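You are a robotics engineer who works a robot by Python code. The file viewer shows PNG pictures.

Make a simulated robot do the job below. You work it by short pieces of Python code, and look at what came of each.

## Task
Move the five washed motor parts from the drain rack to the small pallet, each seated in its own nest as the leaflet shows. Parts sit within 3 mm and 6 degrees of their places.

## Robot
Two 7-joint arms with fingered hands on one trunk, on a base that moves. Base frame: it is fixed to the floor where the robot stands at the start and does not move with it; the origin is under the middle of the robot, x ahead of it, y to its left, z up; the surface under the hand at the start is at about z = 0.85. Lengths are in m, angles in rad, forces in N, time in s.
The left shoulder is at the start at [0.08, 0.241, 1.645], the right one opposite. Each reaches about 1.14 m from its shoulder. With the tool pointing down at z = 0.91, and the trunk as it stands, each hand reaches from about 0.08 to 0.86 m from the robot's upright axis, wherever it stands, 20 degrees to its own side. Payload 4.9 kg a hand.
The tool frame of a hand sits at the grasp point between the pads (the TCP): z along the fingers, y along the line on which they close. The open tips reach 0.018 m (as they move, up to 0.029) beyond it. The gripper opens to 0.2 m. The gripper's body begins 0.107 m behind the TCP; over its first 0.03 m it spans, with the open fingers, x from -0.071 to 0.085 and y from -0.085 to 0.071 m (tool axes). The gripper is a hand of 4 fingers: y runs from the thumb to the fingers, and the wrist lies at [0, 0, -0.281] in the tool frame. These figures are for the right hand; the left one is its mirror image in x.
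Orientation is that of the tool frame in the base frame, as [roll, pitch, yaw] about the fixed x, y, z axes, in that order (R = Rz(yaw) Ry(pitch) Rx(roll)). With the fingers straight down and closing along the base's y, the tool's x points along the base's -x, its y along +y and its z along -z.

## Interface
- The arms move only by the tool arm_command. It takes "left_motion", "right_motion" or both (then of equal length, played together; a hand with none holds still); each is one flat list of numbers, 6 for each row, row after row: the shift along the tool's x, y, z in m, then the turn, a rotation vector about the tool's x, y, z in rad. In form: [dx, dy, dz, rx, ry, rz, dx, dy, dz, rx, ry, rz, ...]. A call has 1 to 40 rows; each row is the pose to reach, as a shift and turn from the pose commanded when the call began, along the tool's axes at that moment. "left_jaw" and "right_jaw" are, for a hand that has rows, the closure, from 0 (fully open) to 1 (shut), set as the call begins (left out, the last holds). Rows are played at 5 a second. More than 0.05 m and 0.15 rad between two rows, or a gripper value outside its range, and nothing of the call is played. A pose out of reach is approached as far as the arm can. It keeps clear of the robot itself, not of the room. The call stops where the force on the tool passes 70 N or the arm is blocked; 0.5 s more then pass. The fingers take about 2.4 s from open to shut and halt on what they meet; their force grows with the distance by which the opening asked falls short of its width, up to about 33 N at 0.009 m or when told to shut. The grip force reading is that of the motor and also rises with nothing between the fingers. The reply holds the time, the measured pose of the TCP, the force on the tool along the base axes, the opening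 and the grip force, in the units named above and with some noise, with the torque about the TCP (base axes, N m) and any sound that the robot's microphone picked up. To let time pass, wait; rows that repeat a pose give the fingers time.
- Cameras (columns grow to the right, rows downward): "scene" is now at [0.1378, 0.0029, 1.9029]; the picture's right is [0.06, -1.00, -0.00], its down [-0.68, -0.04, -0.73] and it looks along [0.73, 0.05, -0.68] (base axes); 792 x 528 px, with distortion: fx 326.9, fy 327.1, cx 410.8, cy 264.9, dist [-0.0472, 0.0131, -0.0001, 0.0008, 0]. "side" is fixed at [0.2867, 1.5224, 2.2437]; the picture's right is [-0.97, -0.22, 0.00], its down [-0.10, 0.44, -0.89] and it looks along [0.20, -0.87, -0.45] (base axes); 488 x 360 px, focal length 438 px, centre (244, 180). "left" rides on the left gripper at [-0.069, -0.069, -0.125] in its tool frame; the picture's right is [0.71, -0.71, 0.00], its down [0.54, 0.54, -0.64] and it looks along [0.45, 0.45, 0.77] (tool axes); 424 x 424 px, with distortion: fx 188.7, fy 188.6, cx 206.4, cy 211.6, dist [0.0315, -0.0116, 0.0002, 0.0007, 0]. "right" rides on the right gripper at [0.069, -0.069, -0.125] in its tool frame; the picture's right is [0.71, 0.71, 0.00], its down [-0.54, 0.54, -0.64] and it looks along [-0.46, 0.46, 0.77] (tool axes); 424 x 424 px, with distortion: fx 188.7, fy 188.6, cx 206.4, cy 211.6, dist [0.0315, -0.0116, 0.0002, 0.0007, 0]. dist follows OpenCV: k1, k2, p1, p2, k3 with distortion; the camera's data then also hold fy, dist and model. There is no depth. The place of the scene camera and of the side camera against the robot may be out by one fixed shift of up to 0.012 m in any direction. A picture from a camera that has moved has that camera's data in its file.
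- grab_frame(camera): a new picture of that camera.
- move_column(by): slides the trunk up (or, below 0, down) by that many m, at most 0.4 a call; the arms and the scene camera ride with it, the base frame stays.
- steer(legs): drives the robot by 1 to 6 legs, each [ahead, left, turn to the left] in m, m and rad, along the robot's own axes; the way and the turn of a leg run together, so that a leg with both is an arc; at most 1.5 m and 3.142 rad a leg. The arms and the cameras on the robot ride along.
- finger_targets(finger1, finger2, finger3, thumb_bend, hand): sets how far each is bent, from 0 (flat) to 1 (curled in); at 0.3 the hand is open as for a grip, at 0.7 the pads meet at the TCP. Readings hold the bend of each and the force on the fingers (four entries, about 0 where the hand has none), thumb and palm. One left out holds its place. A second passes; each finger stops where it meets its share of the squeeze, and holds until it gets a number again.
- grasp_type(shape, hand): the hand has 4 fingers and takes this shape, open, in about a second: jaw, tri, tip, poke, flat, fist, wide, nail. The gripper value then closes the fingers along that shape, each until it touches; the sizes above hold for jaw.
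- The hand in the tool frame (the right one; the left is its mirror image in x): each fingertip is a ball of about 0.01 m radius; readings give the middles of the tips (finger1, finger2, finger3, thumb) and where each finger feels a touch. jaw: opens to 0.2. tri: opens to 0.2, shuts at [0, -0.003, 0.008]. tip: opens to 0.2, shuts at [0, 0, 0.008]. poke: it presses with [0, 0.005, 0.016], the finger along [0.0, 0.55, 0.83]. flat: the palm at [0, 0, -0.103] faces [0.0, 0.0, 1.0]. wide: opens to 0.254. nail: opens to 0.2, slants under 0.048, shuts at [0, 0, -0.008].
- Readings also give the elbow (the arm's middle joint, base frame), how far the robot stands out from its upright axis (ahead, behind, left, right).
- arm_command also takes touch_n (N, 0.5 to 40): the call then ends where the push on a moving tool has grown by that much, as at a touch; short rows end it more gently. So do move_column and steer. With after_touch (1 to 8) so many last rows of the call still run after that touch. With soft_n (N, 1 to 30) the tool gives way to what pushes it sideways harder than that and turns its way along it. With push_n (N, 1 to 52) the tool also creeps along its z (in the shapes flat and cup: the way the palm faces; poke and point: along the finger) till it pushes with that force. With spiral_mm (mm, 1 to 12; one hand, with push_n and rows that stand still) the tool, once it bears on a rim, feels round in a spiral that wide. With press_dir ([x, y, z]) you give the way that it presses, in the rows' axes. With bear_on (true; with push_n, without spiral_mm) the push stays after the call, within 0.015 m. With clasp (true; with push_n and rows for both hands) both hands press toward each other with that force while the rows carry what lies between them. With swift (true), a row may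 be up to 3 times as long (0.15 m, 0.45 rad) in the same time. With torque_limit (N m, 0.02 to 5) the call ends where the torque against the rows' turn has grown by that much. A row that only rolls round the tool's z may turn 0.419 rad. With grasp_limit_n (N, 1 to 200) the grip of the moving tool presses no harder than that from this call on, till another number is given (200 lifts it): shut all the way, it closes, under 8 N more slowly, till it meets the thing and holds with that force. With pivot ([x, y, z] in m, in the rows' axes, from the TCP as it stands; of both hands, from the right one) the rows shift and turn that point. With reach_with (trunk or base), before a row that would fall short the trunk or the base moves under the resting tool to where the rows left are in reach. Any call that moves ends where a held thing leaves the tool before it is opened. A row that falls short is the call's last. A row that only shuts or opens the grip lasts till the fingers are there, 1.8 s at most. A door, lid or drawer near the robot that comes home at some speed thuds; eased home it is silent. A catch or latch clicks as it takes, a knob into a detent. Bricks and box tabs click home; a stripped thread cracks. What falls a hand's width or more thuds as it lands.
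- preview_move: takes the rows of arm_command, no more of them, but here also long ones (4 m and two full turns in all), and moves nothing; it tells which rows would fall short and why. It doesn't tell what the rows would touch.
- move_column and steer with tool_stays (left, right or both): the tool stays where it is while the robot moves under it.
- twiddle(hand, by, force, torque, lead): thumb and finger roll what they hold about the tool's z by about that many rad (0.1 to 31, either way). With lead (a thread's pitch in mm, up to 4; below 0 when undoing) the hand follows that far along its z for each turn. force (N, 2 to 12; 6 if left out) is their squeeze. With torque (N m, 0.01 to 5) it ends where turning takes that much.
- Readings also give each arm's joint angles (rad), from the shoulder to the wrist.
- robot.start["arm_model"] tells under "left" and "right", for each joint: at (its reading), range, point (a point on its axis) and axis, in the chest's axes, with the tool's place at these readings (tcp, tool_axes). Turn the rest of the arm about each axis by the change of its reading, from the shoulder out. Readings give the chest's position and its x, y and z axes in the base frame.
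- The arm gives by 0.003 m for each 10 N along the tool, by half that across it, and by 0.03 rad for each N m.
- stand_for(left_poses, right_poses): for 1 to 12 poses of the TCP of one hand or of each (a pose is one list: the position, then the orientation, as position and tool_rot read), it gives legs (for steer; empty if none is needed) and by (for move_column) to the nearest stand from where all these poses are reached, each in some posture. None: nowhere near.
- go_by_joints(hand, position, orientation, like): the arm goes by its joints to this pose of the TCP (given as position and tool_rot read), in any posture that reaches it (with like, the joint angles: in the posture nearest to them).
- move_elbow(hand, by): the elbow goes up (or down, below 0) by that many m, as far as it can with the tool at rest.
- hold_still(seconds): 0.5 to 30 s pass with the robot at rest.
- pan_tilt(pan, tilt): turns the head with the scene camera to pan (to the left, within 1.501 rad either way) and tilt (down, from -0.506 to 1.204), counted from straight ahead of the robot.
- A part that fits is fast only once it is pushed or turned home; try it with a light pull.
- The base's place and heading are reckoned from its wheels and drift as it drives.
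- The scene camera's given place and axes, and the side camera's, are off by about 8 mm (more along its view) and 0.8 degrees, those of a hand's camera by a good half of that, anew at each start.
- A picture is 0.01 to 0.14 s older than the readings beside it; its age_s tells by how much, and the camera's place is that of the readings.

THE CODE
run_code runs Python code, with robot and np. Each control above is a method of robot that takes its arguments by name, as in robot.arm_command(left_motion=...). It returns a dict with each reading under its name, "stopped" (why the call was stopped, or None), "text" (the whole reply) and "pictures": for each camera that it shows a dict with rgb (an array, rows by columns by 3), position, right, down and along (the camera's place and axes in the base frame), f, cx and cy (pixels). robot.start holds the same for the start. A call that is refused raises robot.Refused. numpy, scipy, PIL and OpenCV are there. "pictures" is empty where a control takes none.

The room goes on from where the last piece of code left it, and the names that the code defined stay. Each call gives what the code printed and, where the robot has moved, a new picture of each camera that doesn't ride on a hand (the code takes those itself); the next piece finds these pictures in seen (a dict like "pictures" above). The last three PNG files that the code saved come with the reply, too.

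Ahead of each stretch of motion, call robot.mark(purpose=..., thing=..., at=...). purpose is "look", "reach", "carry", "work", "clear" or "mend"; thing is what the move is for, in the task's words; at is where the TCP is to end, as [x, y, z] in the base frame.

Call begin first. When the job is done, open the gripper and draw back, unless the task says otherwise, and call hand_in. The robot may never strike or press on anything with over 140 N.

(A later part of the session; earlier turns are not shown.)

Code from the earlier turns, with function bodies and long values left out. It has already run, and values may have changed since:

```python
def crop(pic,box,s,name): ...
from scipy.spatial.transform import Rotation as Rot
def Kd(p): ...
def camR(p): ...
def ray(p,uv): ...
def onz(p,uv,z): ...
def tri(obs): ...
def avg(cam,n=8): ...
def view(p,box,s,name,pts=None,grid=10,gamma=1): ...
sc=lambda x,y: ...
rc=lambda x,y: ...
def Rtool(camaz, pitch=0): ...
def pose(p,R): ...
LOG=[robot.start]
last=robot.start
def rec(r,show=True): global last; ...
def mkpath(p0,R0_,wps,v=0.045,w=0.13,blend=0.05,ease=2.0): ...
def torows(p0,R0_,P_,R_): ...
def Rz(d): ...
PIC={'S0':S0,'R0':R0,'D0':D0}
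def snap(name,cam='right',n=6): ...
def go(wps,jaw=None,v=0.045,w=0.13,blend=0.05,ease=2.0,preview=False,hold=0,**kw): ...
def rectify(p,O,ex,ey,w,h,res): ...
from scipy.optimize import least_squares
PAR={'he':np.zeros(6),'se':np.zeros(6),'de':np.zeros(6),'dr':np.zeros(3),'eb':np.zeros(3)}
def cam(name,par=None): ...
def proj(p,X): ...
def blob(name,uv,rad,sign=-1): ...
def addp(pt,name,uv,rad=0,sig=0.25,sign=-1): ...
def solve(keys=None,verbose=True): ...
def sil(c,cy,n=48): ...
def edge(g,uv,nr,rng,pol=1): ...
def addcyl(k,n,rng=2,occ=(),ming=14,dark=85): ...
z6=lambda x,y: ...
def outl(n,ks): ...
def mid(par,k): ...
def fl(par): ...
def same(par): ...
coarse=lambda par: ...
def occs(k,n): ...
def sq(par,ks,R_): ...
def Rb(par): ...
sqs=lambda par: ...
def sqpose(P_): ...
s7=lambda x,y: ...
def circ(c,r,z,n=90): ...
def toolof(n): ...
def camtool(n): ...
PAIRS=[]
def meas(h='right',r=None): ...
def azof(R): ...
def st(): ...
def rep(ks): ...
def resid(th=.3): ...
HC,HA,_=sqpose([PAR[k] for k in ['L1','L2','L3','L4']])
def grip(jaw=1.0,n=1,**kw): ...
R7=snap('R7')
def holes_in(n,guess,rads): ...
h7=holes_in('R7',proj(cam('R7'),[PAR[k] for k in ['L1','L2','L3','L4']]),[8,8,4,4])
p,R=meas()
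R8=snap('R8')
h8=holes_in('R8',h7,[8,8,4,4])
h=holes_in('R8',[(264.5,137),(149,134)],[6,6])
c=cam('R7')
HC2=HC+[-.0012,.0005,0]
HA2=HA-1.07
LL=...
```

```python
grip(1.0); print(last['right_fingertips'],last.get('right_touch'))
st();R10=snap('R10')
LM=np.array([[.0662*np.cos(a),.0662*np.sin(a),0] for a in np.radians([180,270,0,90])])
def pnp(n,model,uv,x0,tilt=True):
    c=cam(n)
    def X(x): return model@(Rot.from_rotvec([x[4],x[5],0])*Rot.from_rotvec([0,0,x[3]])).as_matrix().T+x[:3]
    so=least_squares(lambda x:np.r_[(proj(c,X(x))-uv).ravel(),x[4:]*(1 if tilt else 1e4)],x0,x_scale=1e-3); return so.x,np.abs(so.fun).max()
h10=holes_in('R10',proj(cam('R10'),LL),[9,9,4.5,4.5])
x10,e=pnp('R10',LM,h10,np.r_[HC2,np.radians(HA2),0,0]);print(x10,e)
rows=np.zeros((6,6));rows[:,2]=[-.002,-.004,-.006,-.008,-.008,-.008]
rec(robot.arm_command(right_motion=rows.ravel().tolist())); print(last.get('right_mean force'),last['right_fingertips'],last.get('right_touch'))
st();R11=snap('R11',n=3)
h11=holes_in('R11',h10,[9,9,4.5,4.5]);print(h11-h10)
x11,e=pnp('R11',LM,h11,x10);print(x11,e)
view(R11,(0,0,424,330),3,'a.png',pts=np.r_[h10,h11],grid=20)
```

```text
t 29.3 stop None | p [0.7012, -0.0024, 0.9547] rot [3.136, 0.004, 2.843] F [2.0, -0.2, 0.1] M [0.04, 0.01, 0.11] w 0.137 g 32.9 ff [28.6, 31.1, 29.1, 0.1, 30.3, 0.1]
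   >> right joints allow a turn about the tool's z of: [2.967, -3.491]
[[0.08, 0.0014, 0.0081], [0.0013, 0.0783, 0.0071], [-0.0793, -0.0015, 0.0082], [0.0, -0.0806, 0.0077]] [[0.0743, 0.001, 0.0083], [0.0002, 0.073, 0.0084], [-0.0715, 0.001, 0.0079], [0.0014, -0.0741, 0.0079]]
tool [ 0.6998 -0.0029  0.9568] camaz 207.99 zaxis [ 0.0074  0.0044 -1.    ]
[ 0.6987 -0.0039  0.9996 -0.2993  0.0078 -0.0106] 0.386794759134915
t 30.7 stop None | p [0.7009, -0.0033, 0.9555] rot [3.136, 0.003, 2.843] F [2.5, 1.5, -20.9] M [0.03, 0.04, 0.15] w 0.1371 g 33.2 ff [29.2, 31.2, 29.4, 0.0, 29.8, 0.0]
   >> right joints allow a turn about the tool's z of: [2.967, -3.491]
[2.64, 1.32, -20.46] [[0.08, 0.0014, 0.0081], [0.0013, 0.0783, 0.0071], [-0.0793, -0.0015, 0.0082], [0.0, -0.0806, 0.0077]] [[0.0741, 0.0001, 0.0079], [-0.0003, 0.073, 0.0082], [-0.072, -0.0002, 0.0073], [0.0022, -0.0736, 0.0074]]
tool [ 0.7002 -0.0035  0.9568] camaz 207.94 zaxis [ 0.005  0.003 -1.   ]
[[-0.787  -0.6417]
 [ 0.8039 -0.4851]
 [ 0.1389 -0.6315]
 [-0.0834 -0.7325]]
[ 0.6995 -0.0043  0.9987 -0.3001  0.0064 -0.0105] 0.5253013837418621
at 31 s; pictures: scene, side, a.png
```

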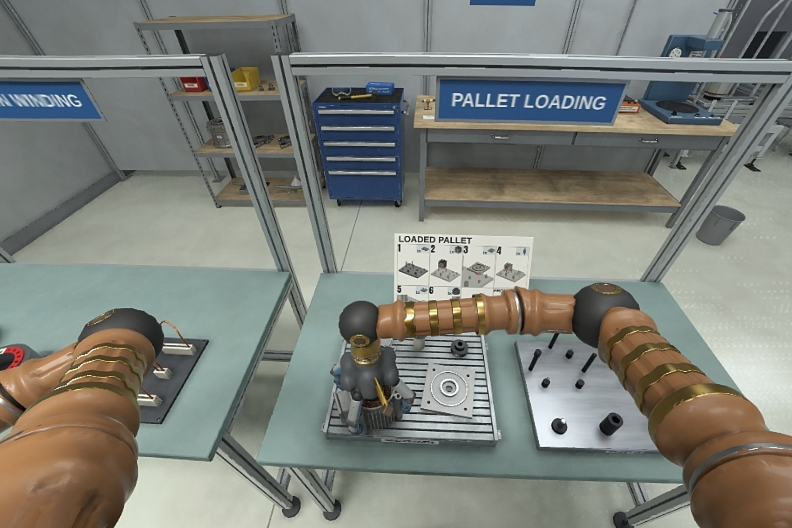

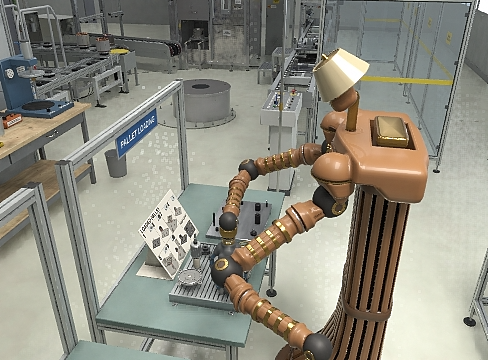

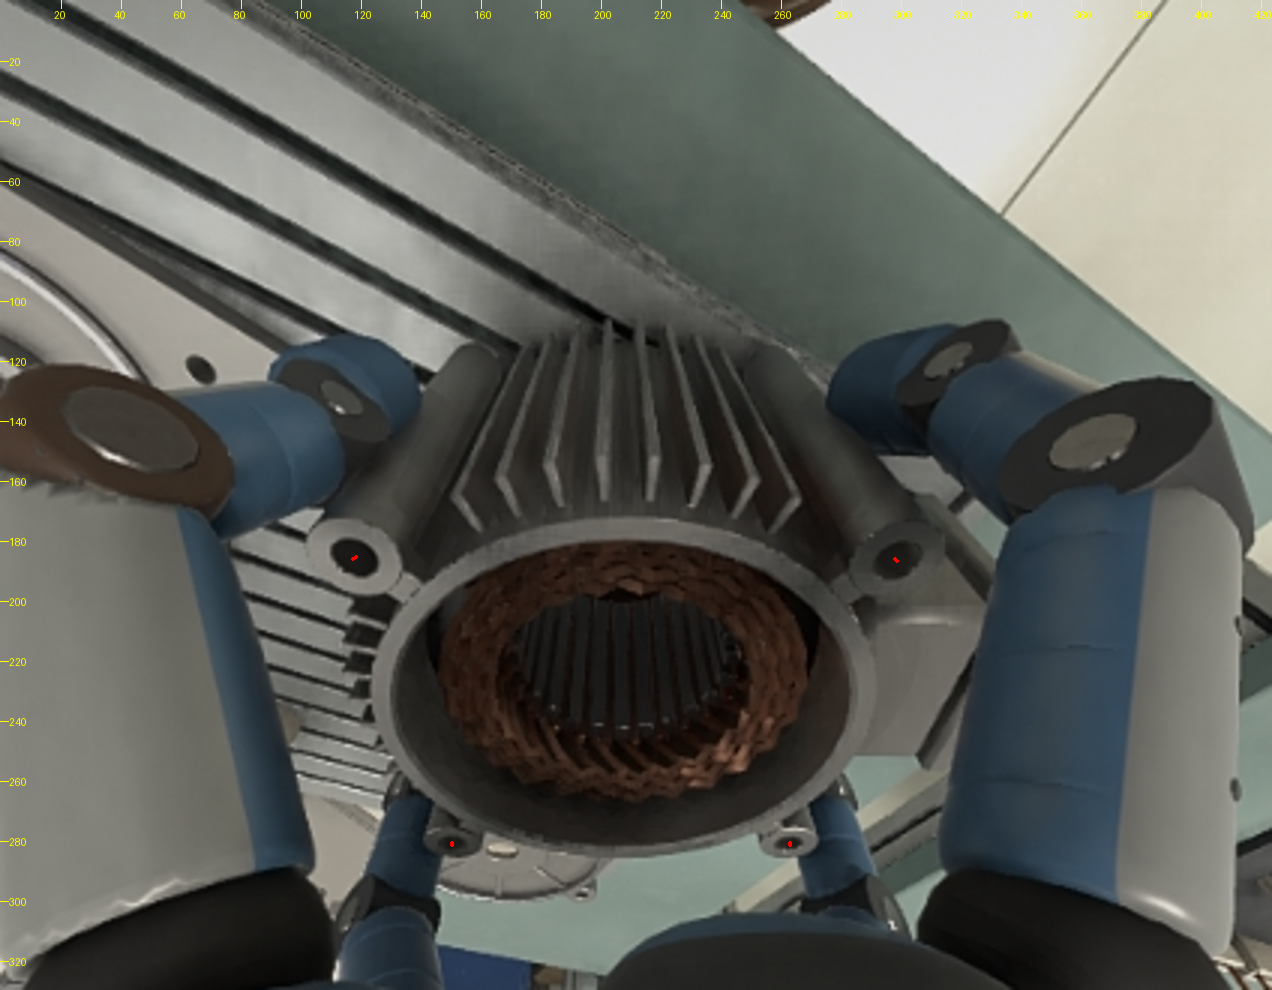

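```python
def dz(zs,**kw):
    rows=np.zeros((len(zs),6));rows[:,2]=-np.array(zs)
    return rec(robot.arm_command(right_motion=rows.ravel().tolist(),**kw))
dz([.002,.004,.006,.008,.010,.010,.010]); print(last.get('right_mean force'),last['right_fingertips'],last.get('right_touch'))
st();R12=snap('R12',n=3)
h12=holes_in('R12',h11,[9,9,4.5,4.5]);print(h12-h10)
x12,e=pnp('R12',LM,h12,x10);print(x12,e)
view(R12,(0,0,424,330),3,'a.png',pts=np.r_[h10,h12],grid=20)
print(np.array([np.r_[p[0],p[1]] for p in PAIRS]))
```

```text
t 32.2 stop None | p [0.7001, -0.0032, 0.9626] rot [3.138, 0.007, 2.839] F [0.4, -0.7, -34.0] M [-0.01, -0.12, 0.03] w 0.1366 g 33.6 ff [30.5, 29.7, 29.3, 0.1, 30.2, 0.0]
   >> right joints allow a turn about the tool's z of: [2.967, -3.491]
[-0.04, -0.49, -34.53] [[0.0796, 0.0047, 0.0081], [0.0036, 0.0775, 0.0084], [-0.0777, -0.0058, 0.0076], [0.0, -0.0806, 0.0077]] [[0.0735, 0.0029, 0.0073], [0.0023, 0.0712, 0.0079], [-0.0719, -0.0027, 0.0078], [0.0012, -0.0739, 0.0077]]
tool [ 0.6999 -0.0029  0.9628] camaz 207.85 zaxis [ 0.0088  0.0024 -1.    ]
[[-2.0836 -5.8845]
 [ 5.805  -6.5484]
 [ 1.4451 -5.9989]
 [ 8.1787 -6.4445]]
[ 0.6972 -0.0027  1.0008 -0.2717  0.0393 -0.0068] 5.125598184493981
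[[15.5     0.0001  0.0008 -0.0004  0.0021  0.0004  0.0014]
 [17.8     0.0006  0.0014 -0.0006  0.0002  0.0001  0.0008]
 [18.4     0.0007  0.0012  0.0003 -0.0007  0.0016  0.0022]
 [21.1     0.0012  0.0004 -0.0012 -0.0001 -0.0017 -0.0001]
 [22.8    -0.001   0.0016  0.0005 -0.0006  0.0007  0.0023]
 [25.3    -0.0006  0.0003  0.0007  0.0002 -0.0002  0.0026]
 [26.8    -0.0003  0.0013 -0.0001 -0.0007  0.0005 -0.0002]
 [29.3    -0.0012  0.0009  0.0022  0.0007  0.0018  0.0016]
 [30.7    -0.0006  0.0004  0.0013 -0.0013  0.0009  0.0008]
 [32.2    -0.0003 -0.0003  0.0002  0.0013  0.0007  0.0032]]
at 32 s; pictures: scene, side, a.png
```

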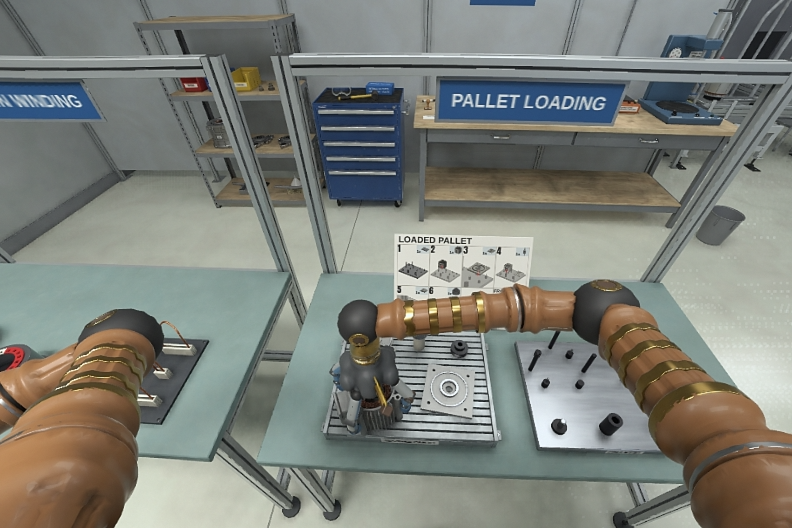

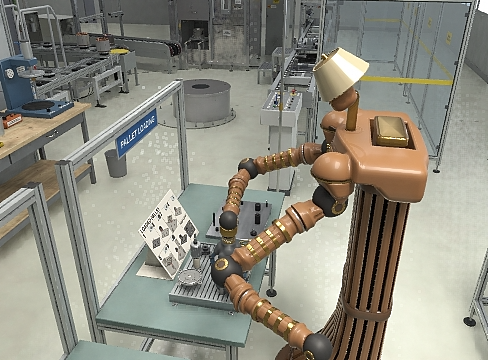

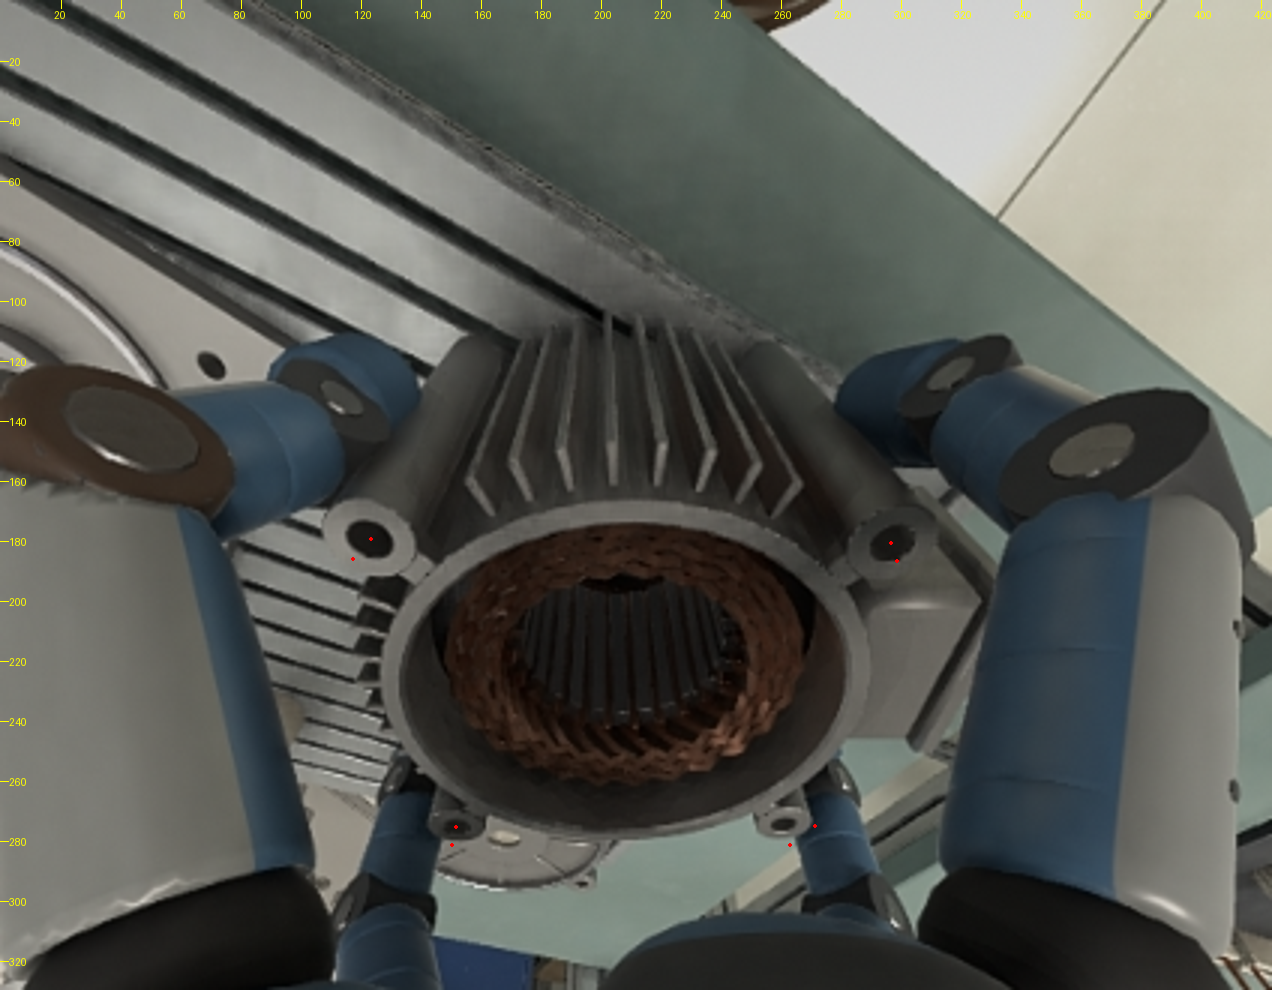

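```python
h12=holes_in('R12',[(296.5,180.3),(122.7,179),(151.5,275),(261,274)],[9,9,4.5,4])
x12,e=pnp('R12',LM,h12,x10);print(x12,e)
for n,h in [('R10',h10),('R11',h11),('R12',h12)]:
    x,e=pnp(n,LM,h,x10);tp,tR=toolof(n);print(n,x,'in tool',tR.T@(x[:3]-tp))
# flange hole as a fixed reference for the camera's true rise
for n,uv in [('R10',(66,122.5)),('R11',(66.5,122.3)),('R12',(69.7,121.3))]:
    b=blob(n,uv,7);print(n,b,proj(cam(n),PAR['F4'])[0])
S6=snap('S6','scene');D3=snap('D3','side')
view(R11,(140,90,290,150),8,'a.png');view(R12,(140,90,290,150),8,'b.png');view(S6,(320,340,430,450),10,'c.png')
print(last['text'])
```

```text
[ 0.6983 -0.0031  0.9996 -0.3175 -0.0115 -0.0204] 0.2279905014564747
R10 [ 0.6987 -0.0039  0.9996 -0.2993  0.0078 -0.0106] in tool [ 0.0005 -0.001  -0.0427]
R11 [ 0.6995 -0.0043  0.9987 -0.3001  0.0064 -0.0105] in tool [ 0.0003 -0.0008 -0.0419]
R12 [ 0.6983 -0.0031  0.9996 -0.3175 -0.0115 -0.0204] in tool [ 0.0012 -0.0005 -0.0368]
R10 [ 66.0747 122.9302] [ 65.2157 123.0034]
R11 [ 66.6323 122.9308] [ 66.2125 123.198 ]
R12 [ 70.217  121.5345] [ 69.1101 121.1517]
t: 32.2
left_position: [0.2773, 0.6222, 0.9858]
left_tool_rot: [3.139, -0.006, -2.093]
left_wrist_force: [0.0, 0.6, 0.5]
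left_mean force: [0.16, 0.35, 0.08]
left_moment: [0.0, 0.0, 0.03]
left_width: 0.1999
left_grip_force: 0.0
left_shape: jaw
left_bend: [0.3, 0.3, 0.3, 0.3]
left_finger forces: [0.0, 0.0, 0.0, 0.0, 0.0, 0.0]
left_fingertips: [[-0.1106, -0.0007, 0.0073], [-0.0002, 0.1105, 0.0087], [0.1096, -0.0004, 0.0084], [-0.0003, -0.1096, 0.0082]]
left_joint angles: [0.569, 1.161, 1.735, 1.976, -1.133, -1.592, 0.044]
left_elbow: [0.5993, 0.3678, 1.279]
right_position: [0.7001, -0.0032, 0.9626]
right_tool_rot: [3.138, 0.007, 2.839]
right_wrist_force: [0.4, -0.7, -34.0]
right_mean force: [-0.04, -0.49, -34.53]
right_moment: [-0.01, -0.12, 0.03]
right_width: 0.1366
right_grip_force: 33.6
right_shape: jaw
right_bend: [0.42, 0.43, 0.43, 0.43]
right_finger forces: [30.5, 29.7, 29.3, 0.1, 30.2, 0.0]
right_fingertips: [[0.0796, 0.0047, 0.0081], [0.0036, 0.0775, 0.0084], [-0.0777, -0.0058, 0.0076], [0.0, -0.0806, 0.0077]]
right_touch: [[0.0735, 0.0029, 0.0073], [0.0023, 0.0712, 0.0079], [-0.0719, -0.0027, 0.0078], [0.0012, -0.0739, 0.0077]]
right_joint angles: [0.216, 1.204, -1.765, 1.833, 1.152, -1.487, 0.4]
right_elbow: [0.6929, -0.4161, 1.2957]
right joints allow a turn about the tool's z of: [2.967, -3.491]
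trunk travel left (down, up): [-0.482, 0.358]
robot x, y, heading: [0.1999, -0.1256, 0.002]
stands out: [0.607, 0.3, 0.861, 0.35]
chest position: [0.2068, -0.1246, 1.4635]
chest axes: [[1.0, 0.0014, -0.0056], [-0.0014, 1.0, -0.0029], [0.0056, 0.0029, 1.0]]
head pan, tilt: [0.061, 0.742]
at 32 s; pictures: a.png, b.png, c.png
```

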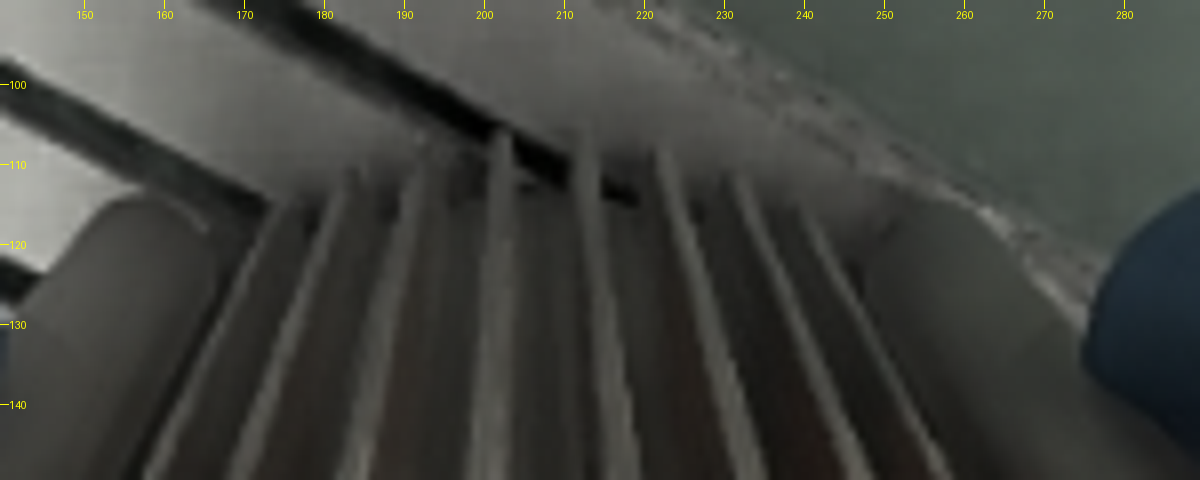

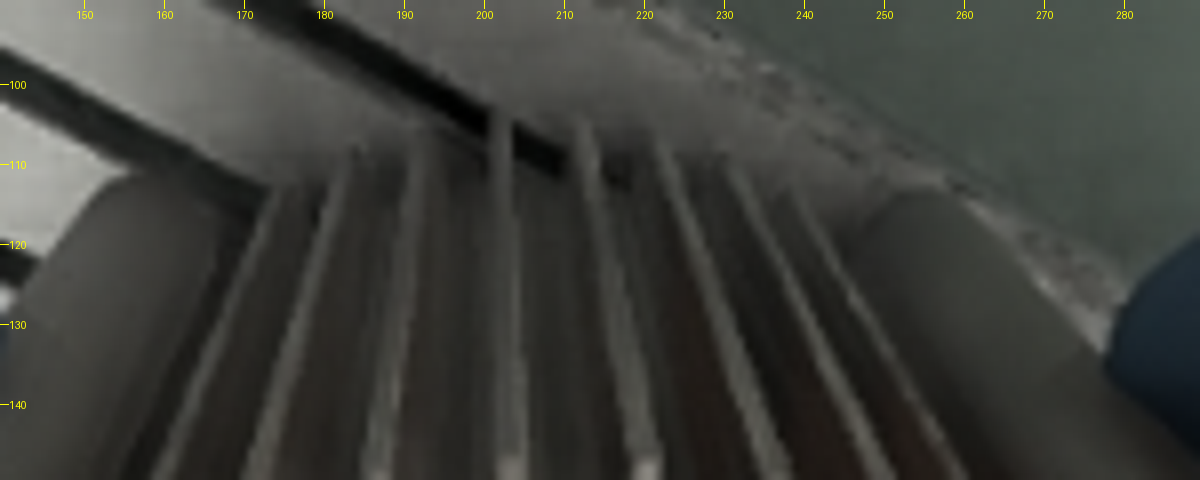

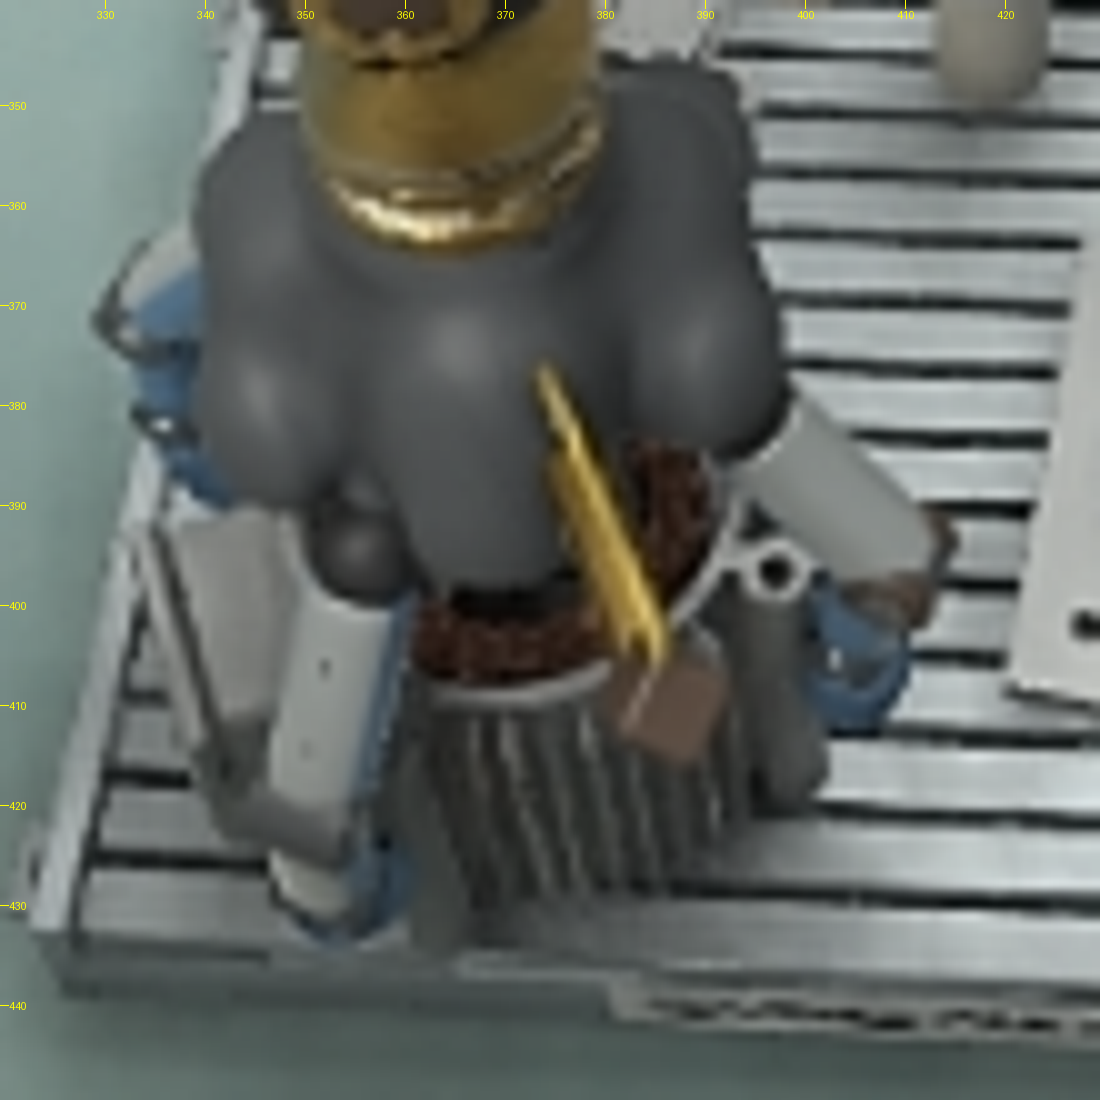

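```python
def track(name,prev):
    snap(name,n=3); c=cam(name)
    h=holes_in(name,prev,[9,9,4,3.5]); x,e=pnp(name,LM,h,x12); tp,tR=toolof(name)
    print(name,x,'err %.2f'%e,'in tool',tR.T@(x[:3]-tp)); return h,x
dz([.0015,.003,.0045,.006,.006,.006]); print(last.get('right_mean force'),last['right_fingertips'],last.get('right_touch'))
st();h13,x13=track('R13',h12)
view(PIC['R13'],(0,0,424,330),3,'a.png',pts=np.r_[h12,h13],grid=20)
```

```text
t 33.5 stop None | p [0.7002, -0.0027, 0.968] rot [3.14, 0.009, 2.839] F [-0.9, -0.5, -36.8] M [-0.14, -0.15, 0.04] w 0.1364 g 33.1 ff [30.8, 29.9, 29.0, 0.0, 29.7, 0.0]
   >> right joints allow a turn about the tool's z of: [2.967, -3.491]
[-0.16, 0.08, -37.28] [[0.0792, 0.0066, 0.0082], [0.0052, 0.0772, 0.0082], [-0.0775, -0.006, 0.0083], [0.0, -0.0806, 0.0077]] [[0.0739, 0.0046, 0.0079], [0.0024, 0.0713, 0.0084], [-0.0711, -0.0046, 0.0083], [0.0006, -0.0742, 0.0077]]
tool [ 0.7004 -0.0026  0.9669] camaz 207.84 zaxis [ 0.0094 -0.0009 -1.    ]
R13 [ 0.6989 -0.0024  1.     -0.3224 -0.0212 -0.0168] err 0.38 in tool [ 0.0011 -0.0002 -0.0332]
at 34 s; pictures: scene, side, a.png
```

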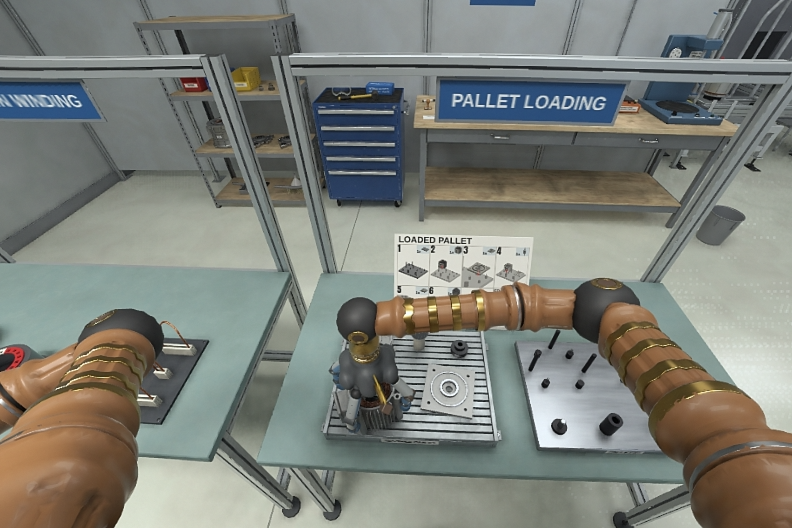

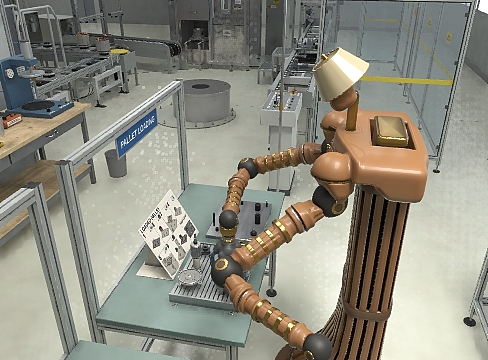

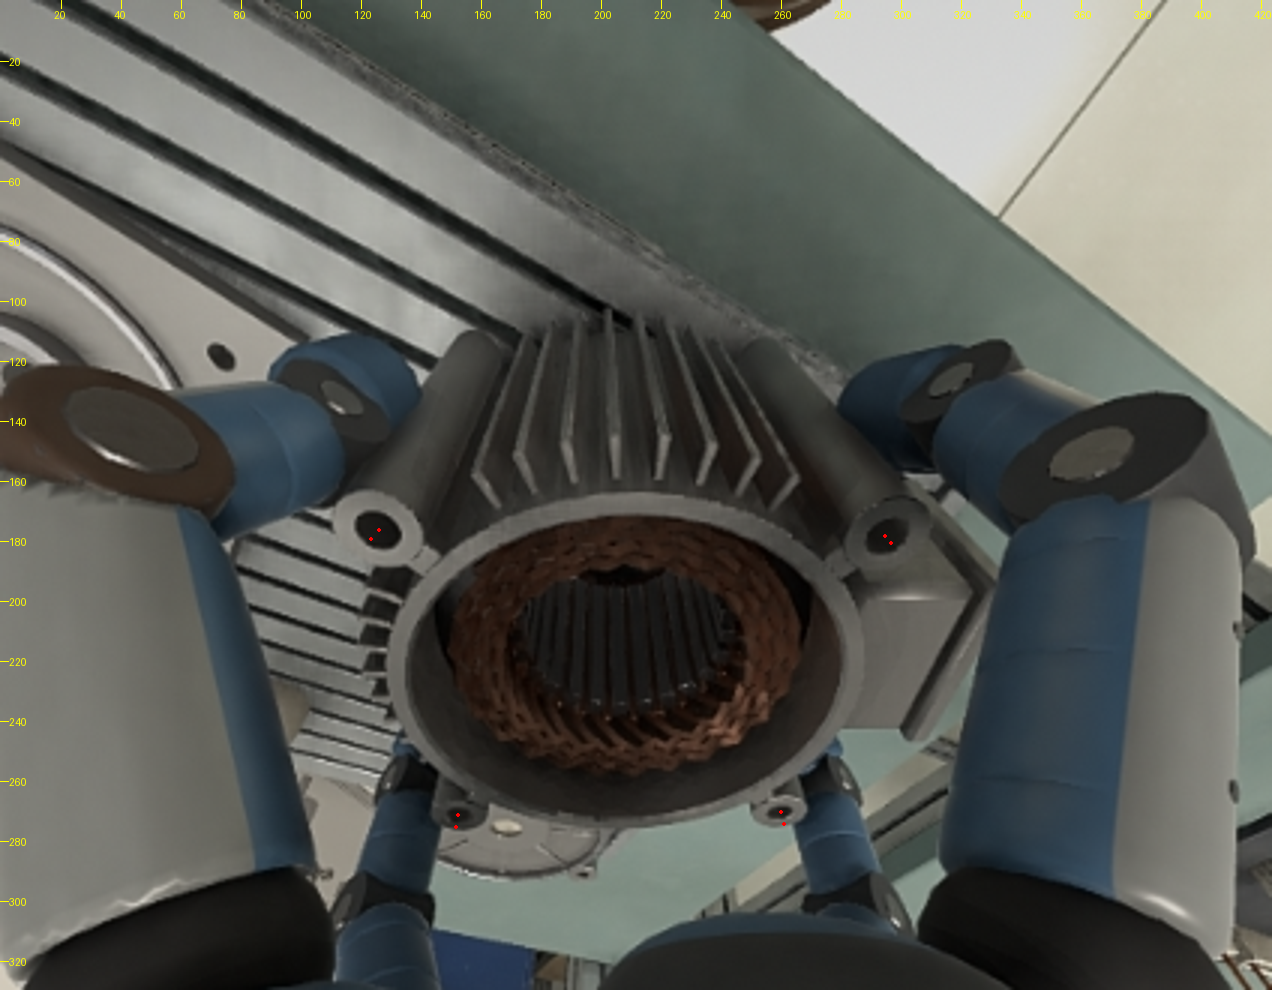

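```python
rec(robot.hold_still(seconds=1.5)); print(last.get('right_mean force'),last['right_fingertips'],last.get('right_touch'))
h14,x14=track('R14',h13); print(h14-h13)
S7=snap('S7','scene');D4=snap('D4','side')
view(PIC['D1'],(205,240,265,310),16,'a.png',gamma=.7);view(PIC['S1'],(385,330,455,400),16,'b.png',gamma=.6);view(PIC['R6'],(230,110,340,260),8,'c.png',gamma=.7)
```

```text
t 35.0 stop None | p [0.7, -0.0028, 0.9682] rot [3.14, 0.009, 2.839] F [0.2, -0.3, -35.0] M [-0.05, -0.14, 0.01] w 0.1364 g 33.2 ff [30.8, 29.7, 29.1, 0.0, 30.0, 0.1]
[0.15, -0.17, -36.63] [[0.0792, 0.0066, 0.0082], [0.0052, 0.0772, 0.0082], [-0.0775, -0.007, 0.0079], [0.0, -0.0806, 0.0077]] [[0.0739, 0.0052, 0.0075], [0.0025, 0.0711, 0.0086], [-0.0707, -0.0051, 0.008], [0.0012, -0.0733, 0.0085]]
R14 [ 0.6984 -0.0029  0.9987 -0.3251 -0.0152 -0.0208] err 0.49 in tool [ 0.0013 -0.0006 -0.0315]
[[-1.0122 -1.9888]
 [ 0.8636 -2.7883]
 [-0.0761 -1.8559]
 [-0.4243 -1.5363]]
at 35 s; pictures: scene, side, a.png, b.png, c.png
```

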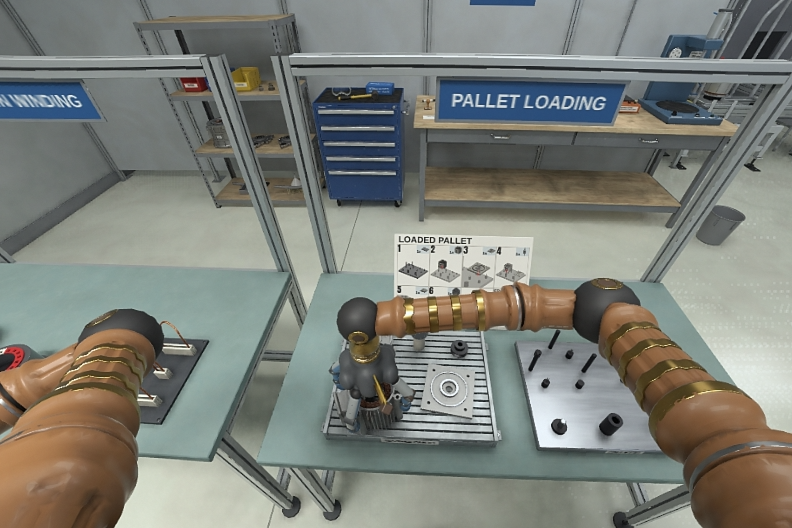

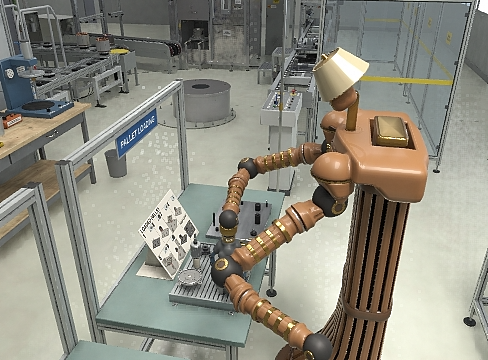

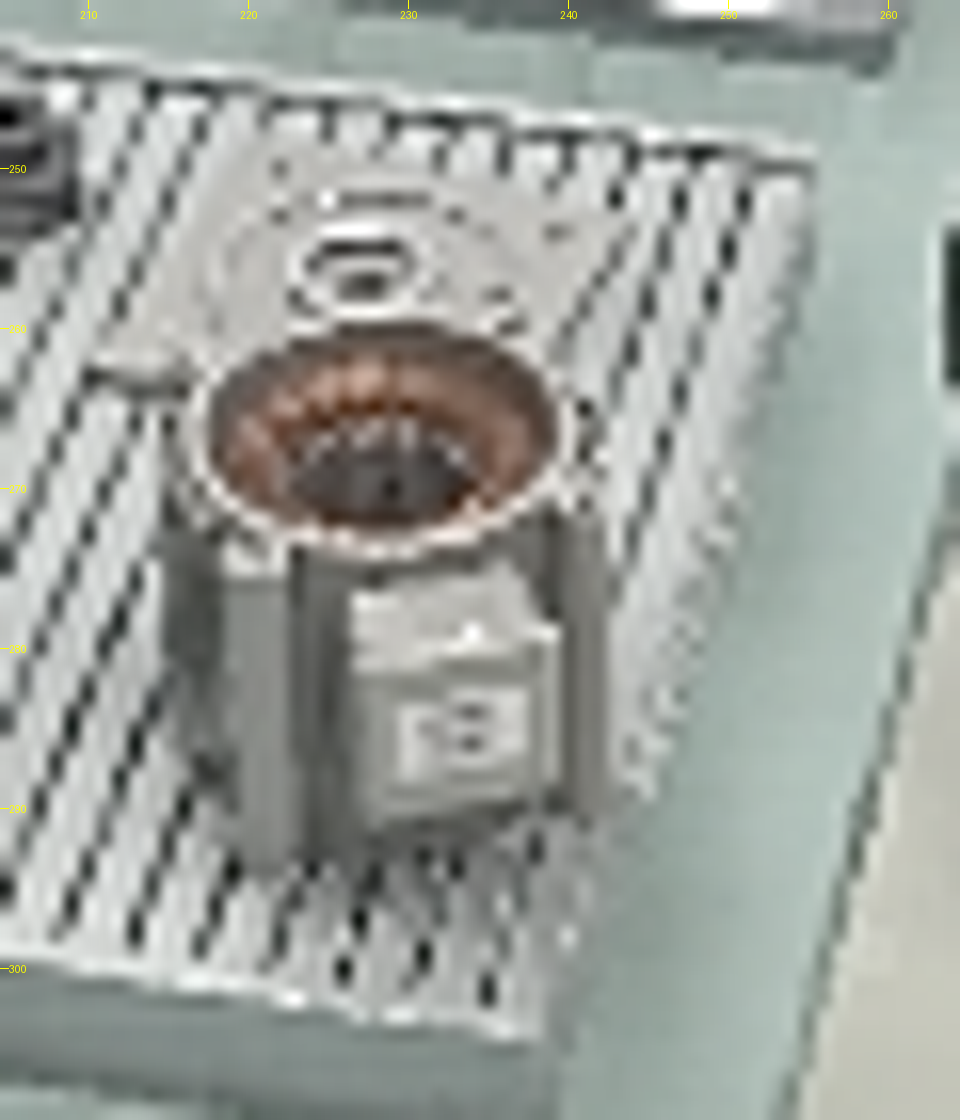

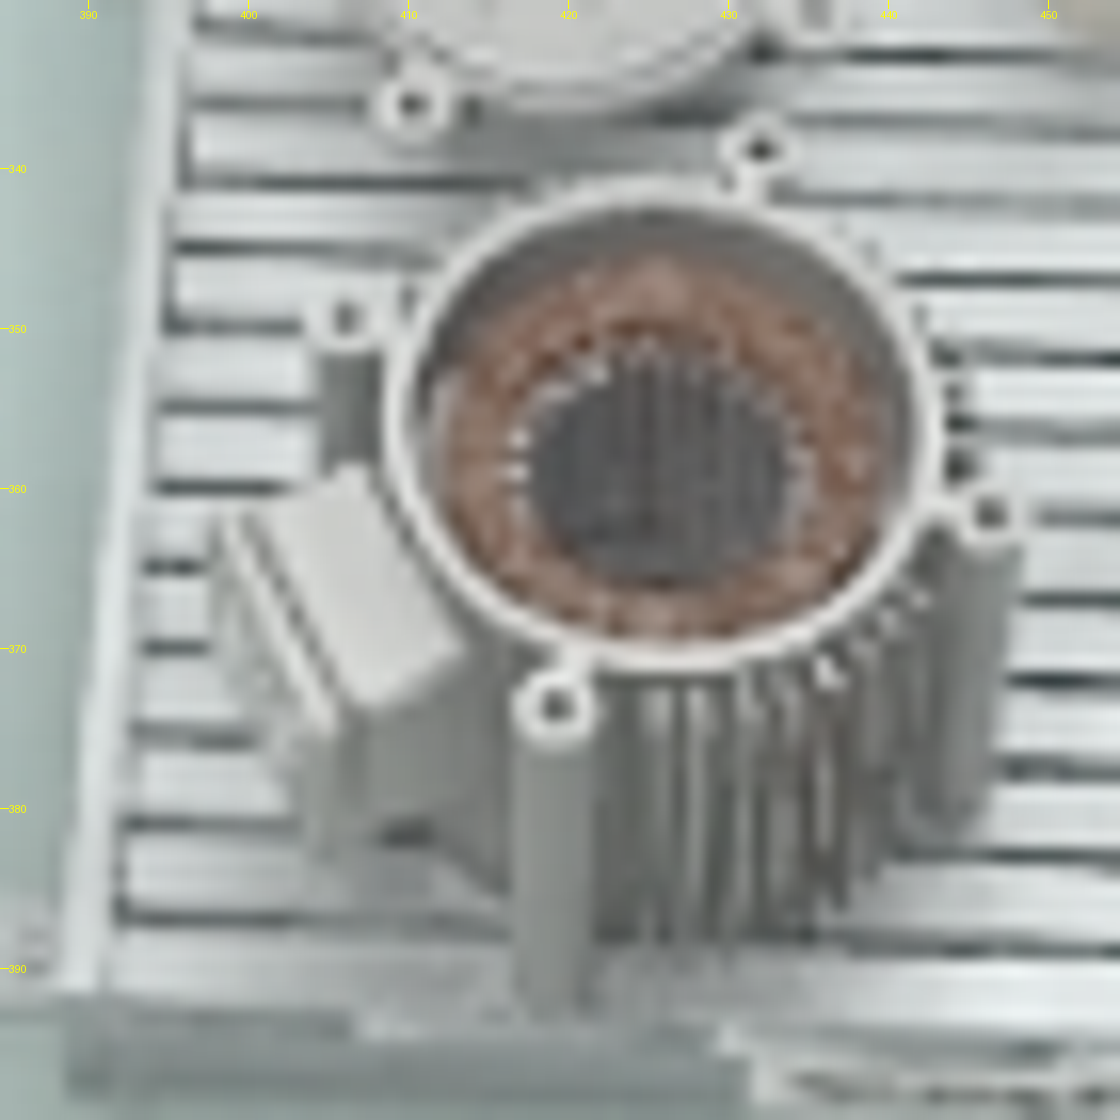

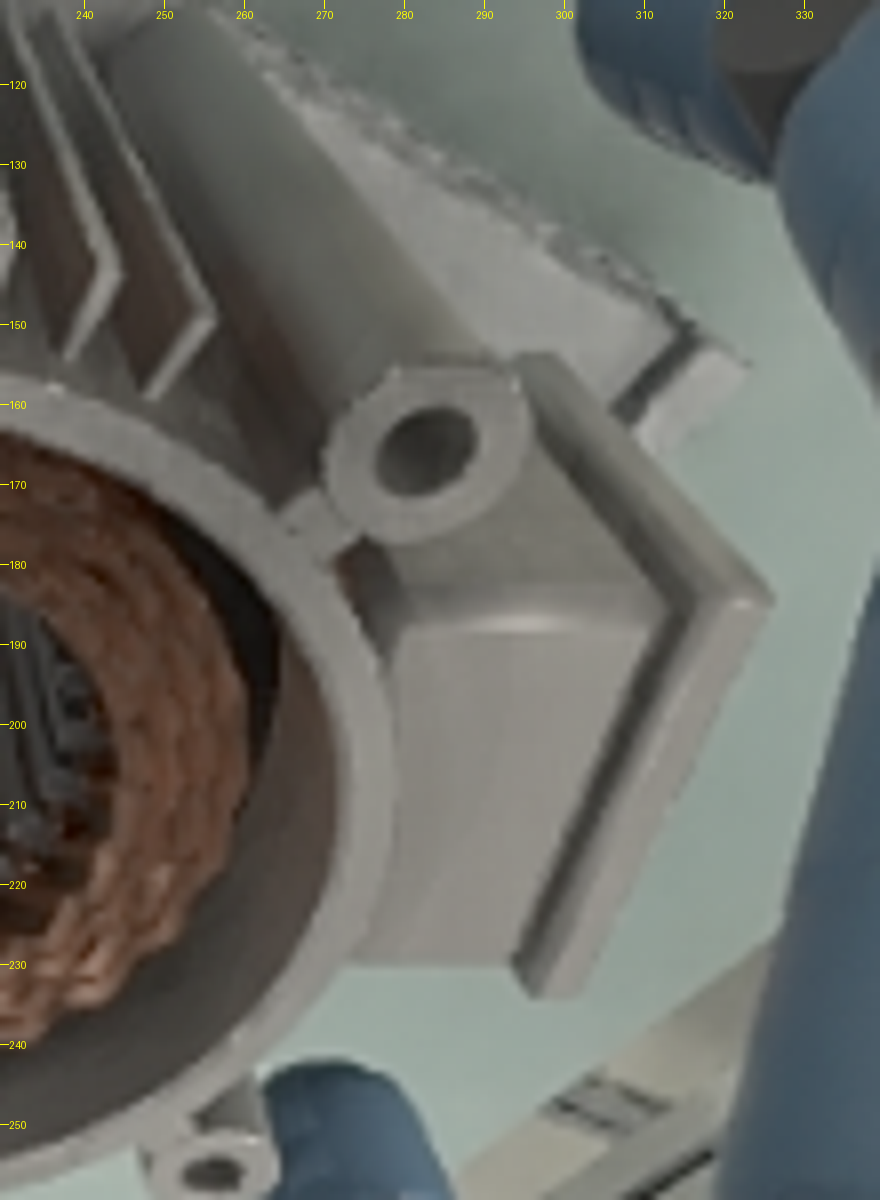

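```python
robot.mark(purpose='mend',thing='stator housing',at=[0.694,0.007,0.974])
dz([-.004,-.008,-.0115])
grip(0.0)
st();snap('R15')
c=cam('R15'); LL=LM@Rz(np.degrees(x14[3])).T+[x14[0],x14[1],0.9985]
h15=holes_in('R15',proj(c,LL),[9,9,4,3.5]); x15,e=pnp('R15',LM,h15,x14,tilt=False);print(x15,e,np.degrees(x15[3]))
view(PIC['R15'],(0,0,424,330),3,'a.png',pts=h15,grid=20)
# box geometry in the housing frame from two earlier close views
def hfr(X,C=HC,a=HA+135): return Rz(-a)@(np.array(X)-C)
z8=lambda x,y:(140+x/8-.5,70+y/8-.5); c8=lambda x,y:(230+x/8-.5,110+y/8-.5)
for a,b in [((956,106),(772,600)),((1177,432),(580,995)),((879,54),(553,354)),((921,187),(668,622))]:
    X,e=tri([(cam('R4'),z8(*a)),(cam('R6'),c8(*b))]);print(hfr(X),e)
```

```text
t 36.0 stop None | p [0.7018, -0.0036, 0.9649] rot [3.124, -0.003, 2.84] F [0.2, -4.8, -11.9] M [0.37, 0.25, 0.1] w 0.136 g 33.1 ff [29.4, 29.1, 29.6, 0.0, 32.8, 0.1]
   >> right joints allow a turn about the tool's z of: [2.967, -3.491]
t 38.2 stop None | p [0.702, -0.0034, 0.9649] rot [3.126, -0.003, 2.84] F [-0.3, 0.0, -0.1] M [0.0, -0.01, 0.0] w 0.1998 g 0.0 ff [0.1, 0.0, 0.1, 0.0, 0.0, 0.0]
   >> right joints allow a turn about the tool's z of: [2.967, -3.491]
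tool [ 0.7016 -0.0038  0.9664] camaz 207.84 zaxis [ 0.      0.0142 -0.9999]
[ 0.6997 -0.0053  0.9989 -0.324   0.     -0.    ] 0.743859011078257 -18.56536562128784
[ 0.0859  0.0267 -0.0102] [array([0.0081, 0.1104]), array([ 0.0964, -0.0998])]
[ 0.0865 -0.026  -0.0099] [array([-0.0708,  0.5255]), array([ 0.439 , -0.3925])]
[ 0.0858  0.0268 -0.0634] [array([0.012 , 0.0973]), array([ 0.0719, -0.091 ])]
[ 0.0785  0.0226 -0.0121] [array([-0.0283, -0.4326]), array([-0.3729,  0.3973])]
at 38 s; pictures: scene, side, a.png
```

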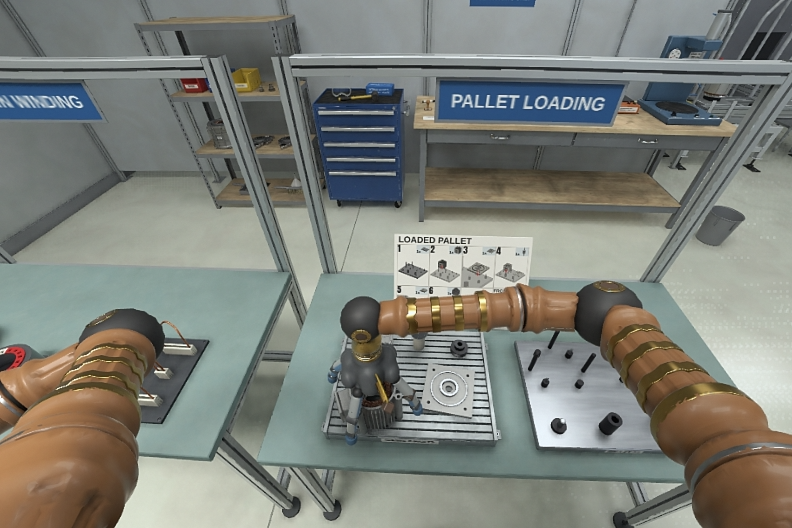

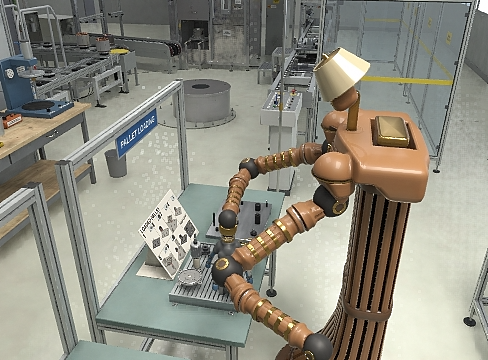

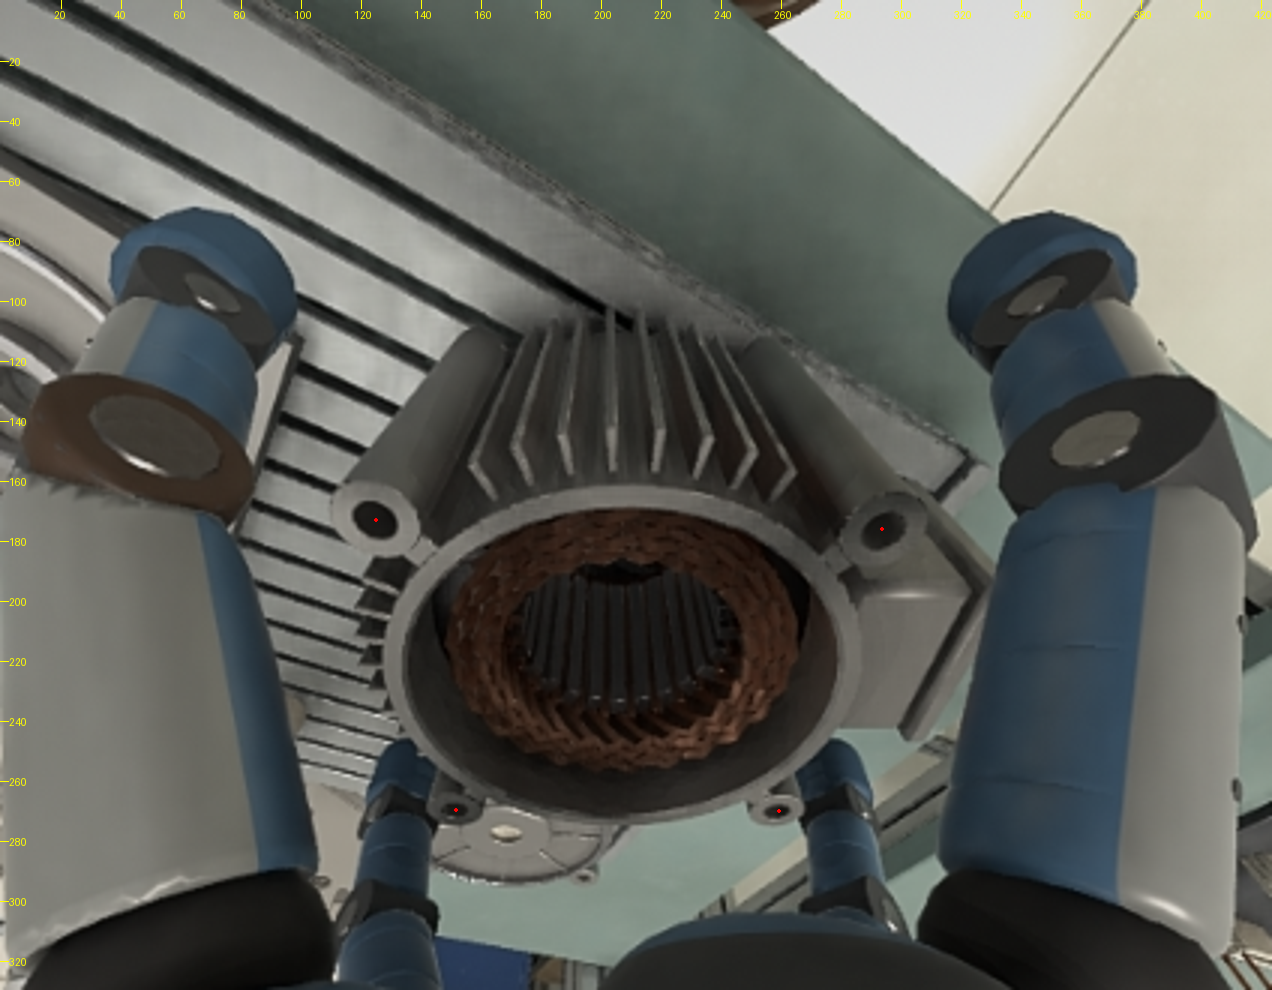

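```python
HC3=x15[:3].copy();HA3=np.degrees(x15[3]);bx=np.radians(HA3+135)
tgt=np.r_[HC3[:2]+0.010*np.array([np.cos(bx),np.sin(bx)]),0.9745]
robot.mark(purpose='mend',thing='stator housing',at=tgt.tolist())
go([(tgt,Rtool(HA3+180))],ease=1.5)
st();snap('R16')
LL=LM@Rz(HA3).T+HC3
grip(1.0); print(last['right_fingertips'],last.get('right_touch'))
st();snap('R17')
view(PIC['R17'],(0,0,424,330),3,'a.png',pts=proj(cam('R17'),LL),grid=20)
```

```text
t 40.2 stop None | p [0.694, 0.0046, 0.9764] rot [-3.136, 0.01, 2.031] F [-0.4, 0.2, 0.4] M [0.03, 0.0, 0.03] w 0.1998 g 0.0 ff [0.0, 0.0, 0.0, 0.0, 0.1, 0.1]
   >> right joints allow a turn about the tool's z of: [2.094, -4.189]
tool [0.6923 0.0046 0.9759] camaz 161.19 zaxis [ 0.0025 -0.0099 -0.9999]
t 45.2 stop None | p [0.6939, 0.0047, 0.976] rot [-3.138, 0.011, 2.03] F [-0.2, -0.1, -0.3] M [0.01, -0.02, -0.08] w 0.1247 g 33.1 ff [27.8, 28.4, 28.3, 0.1, 28.0, 0.0]
   >> right joints allow a turn about the tool's z of: [2.094, -4.189]
[[0.0834, 0.0, 0.0076], [0.002, 0.0691, 0.0076], [-0.0815, 0.0, 0.0071], [0.0008, -0.0656, 0.0073]] [[0.0769, 0.0002, 0.0081], [0.0001, 0.0631, 0.0084], [-0.0751, 0.0012, 0.0083], [-0.0008, -0.0601, 0.0079]]
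tool [0.6923 0.0047 0.9754] camaz 161.31 zaxis [ 0.0024 -0.0096 -1.    ]
at 45 s; pictures: scene, side, a.png
```

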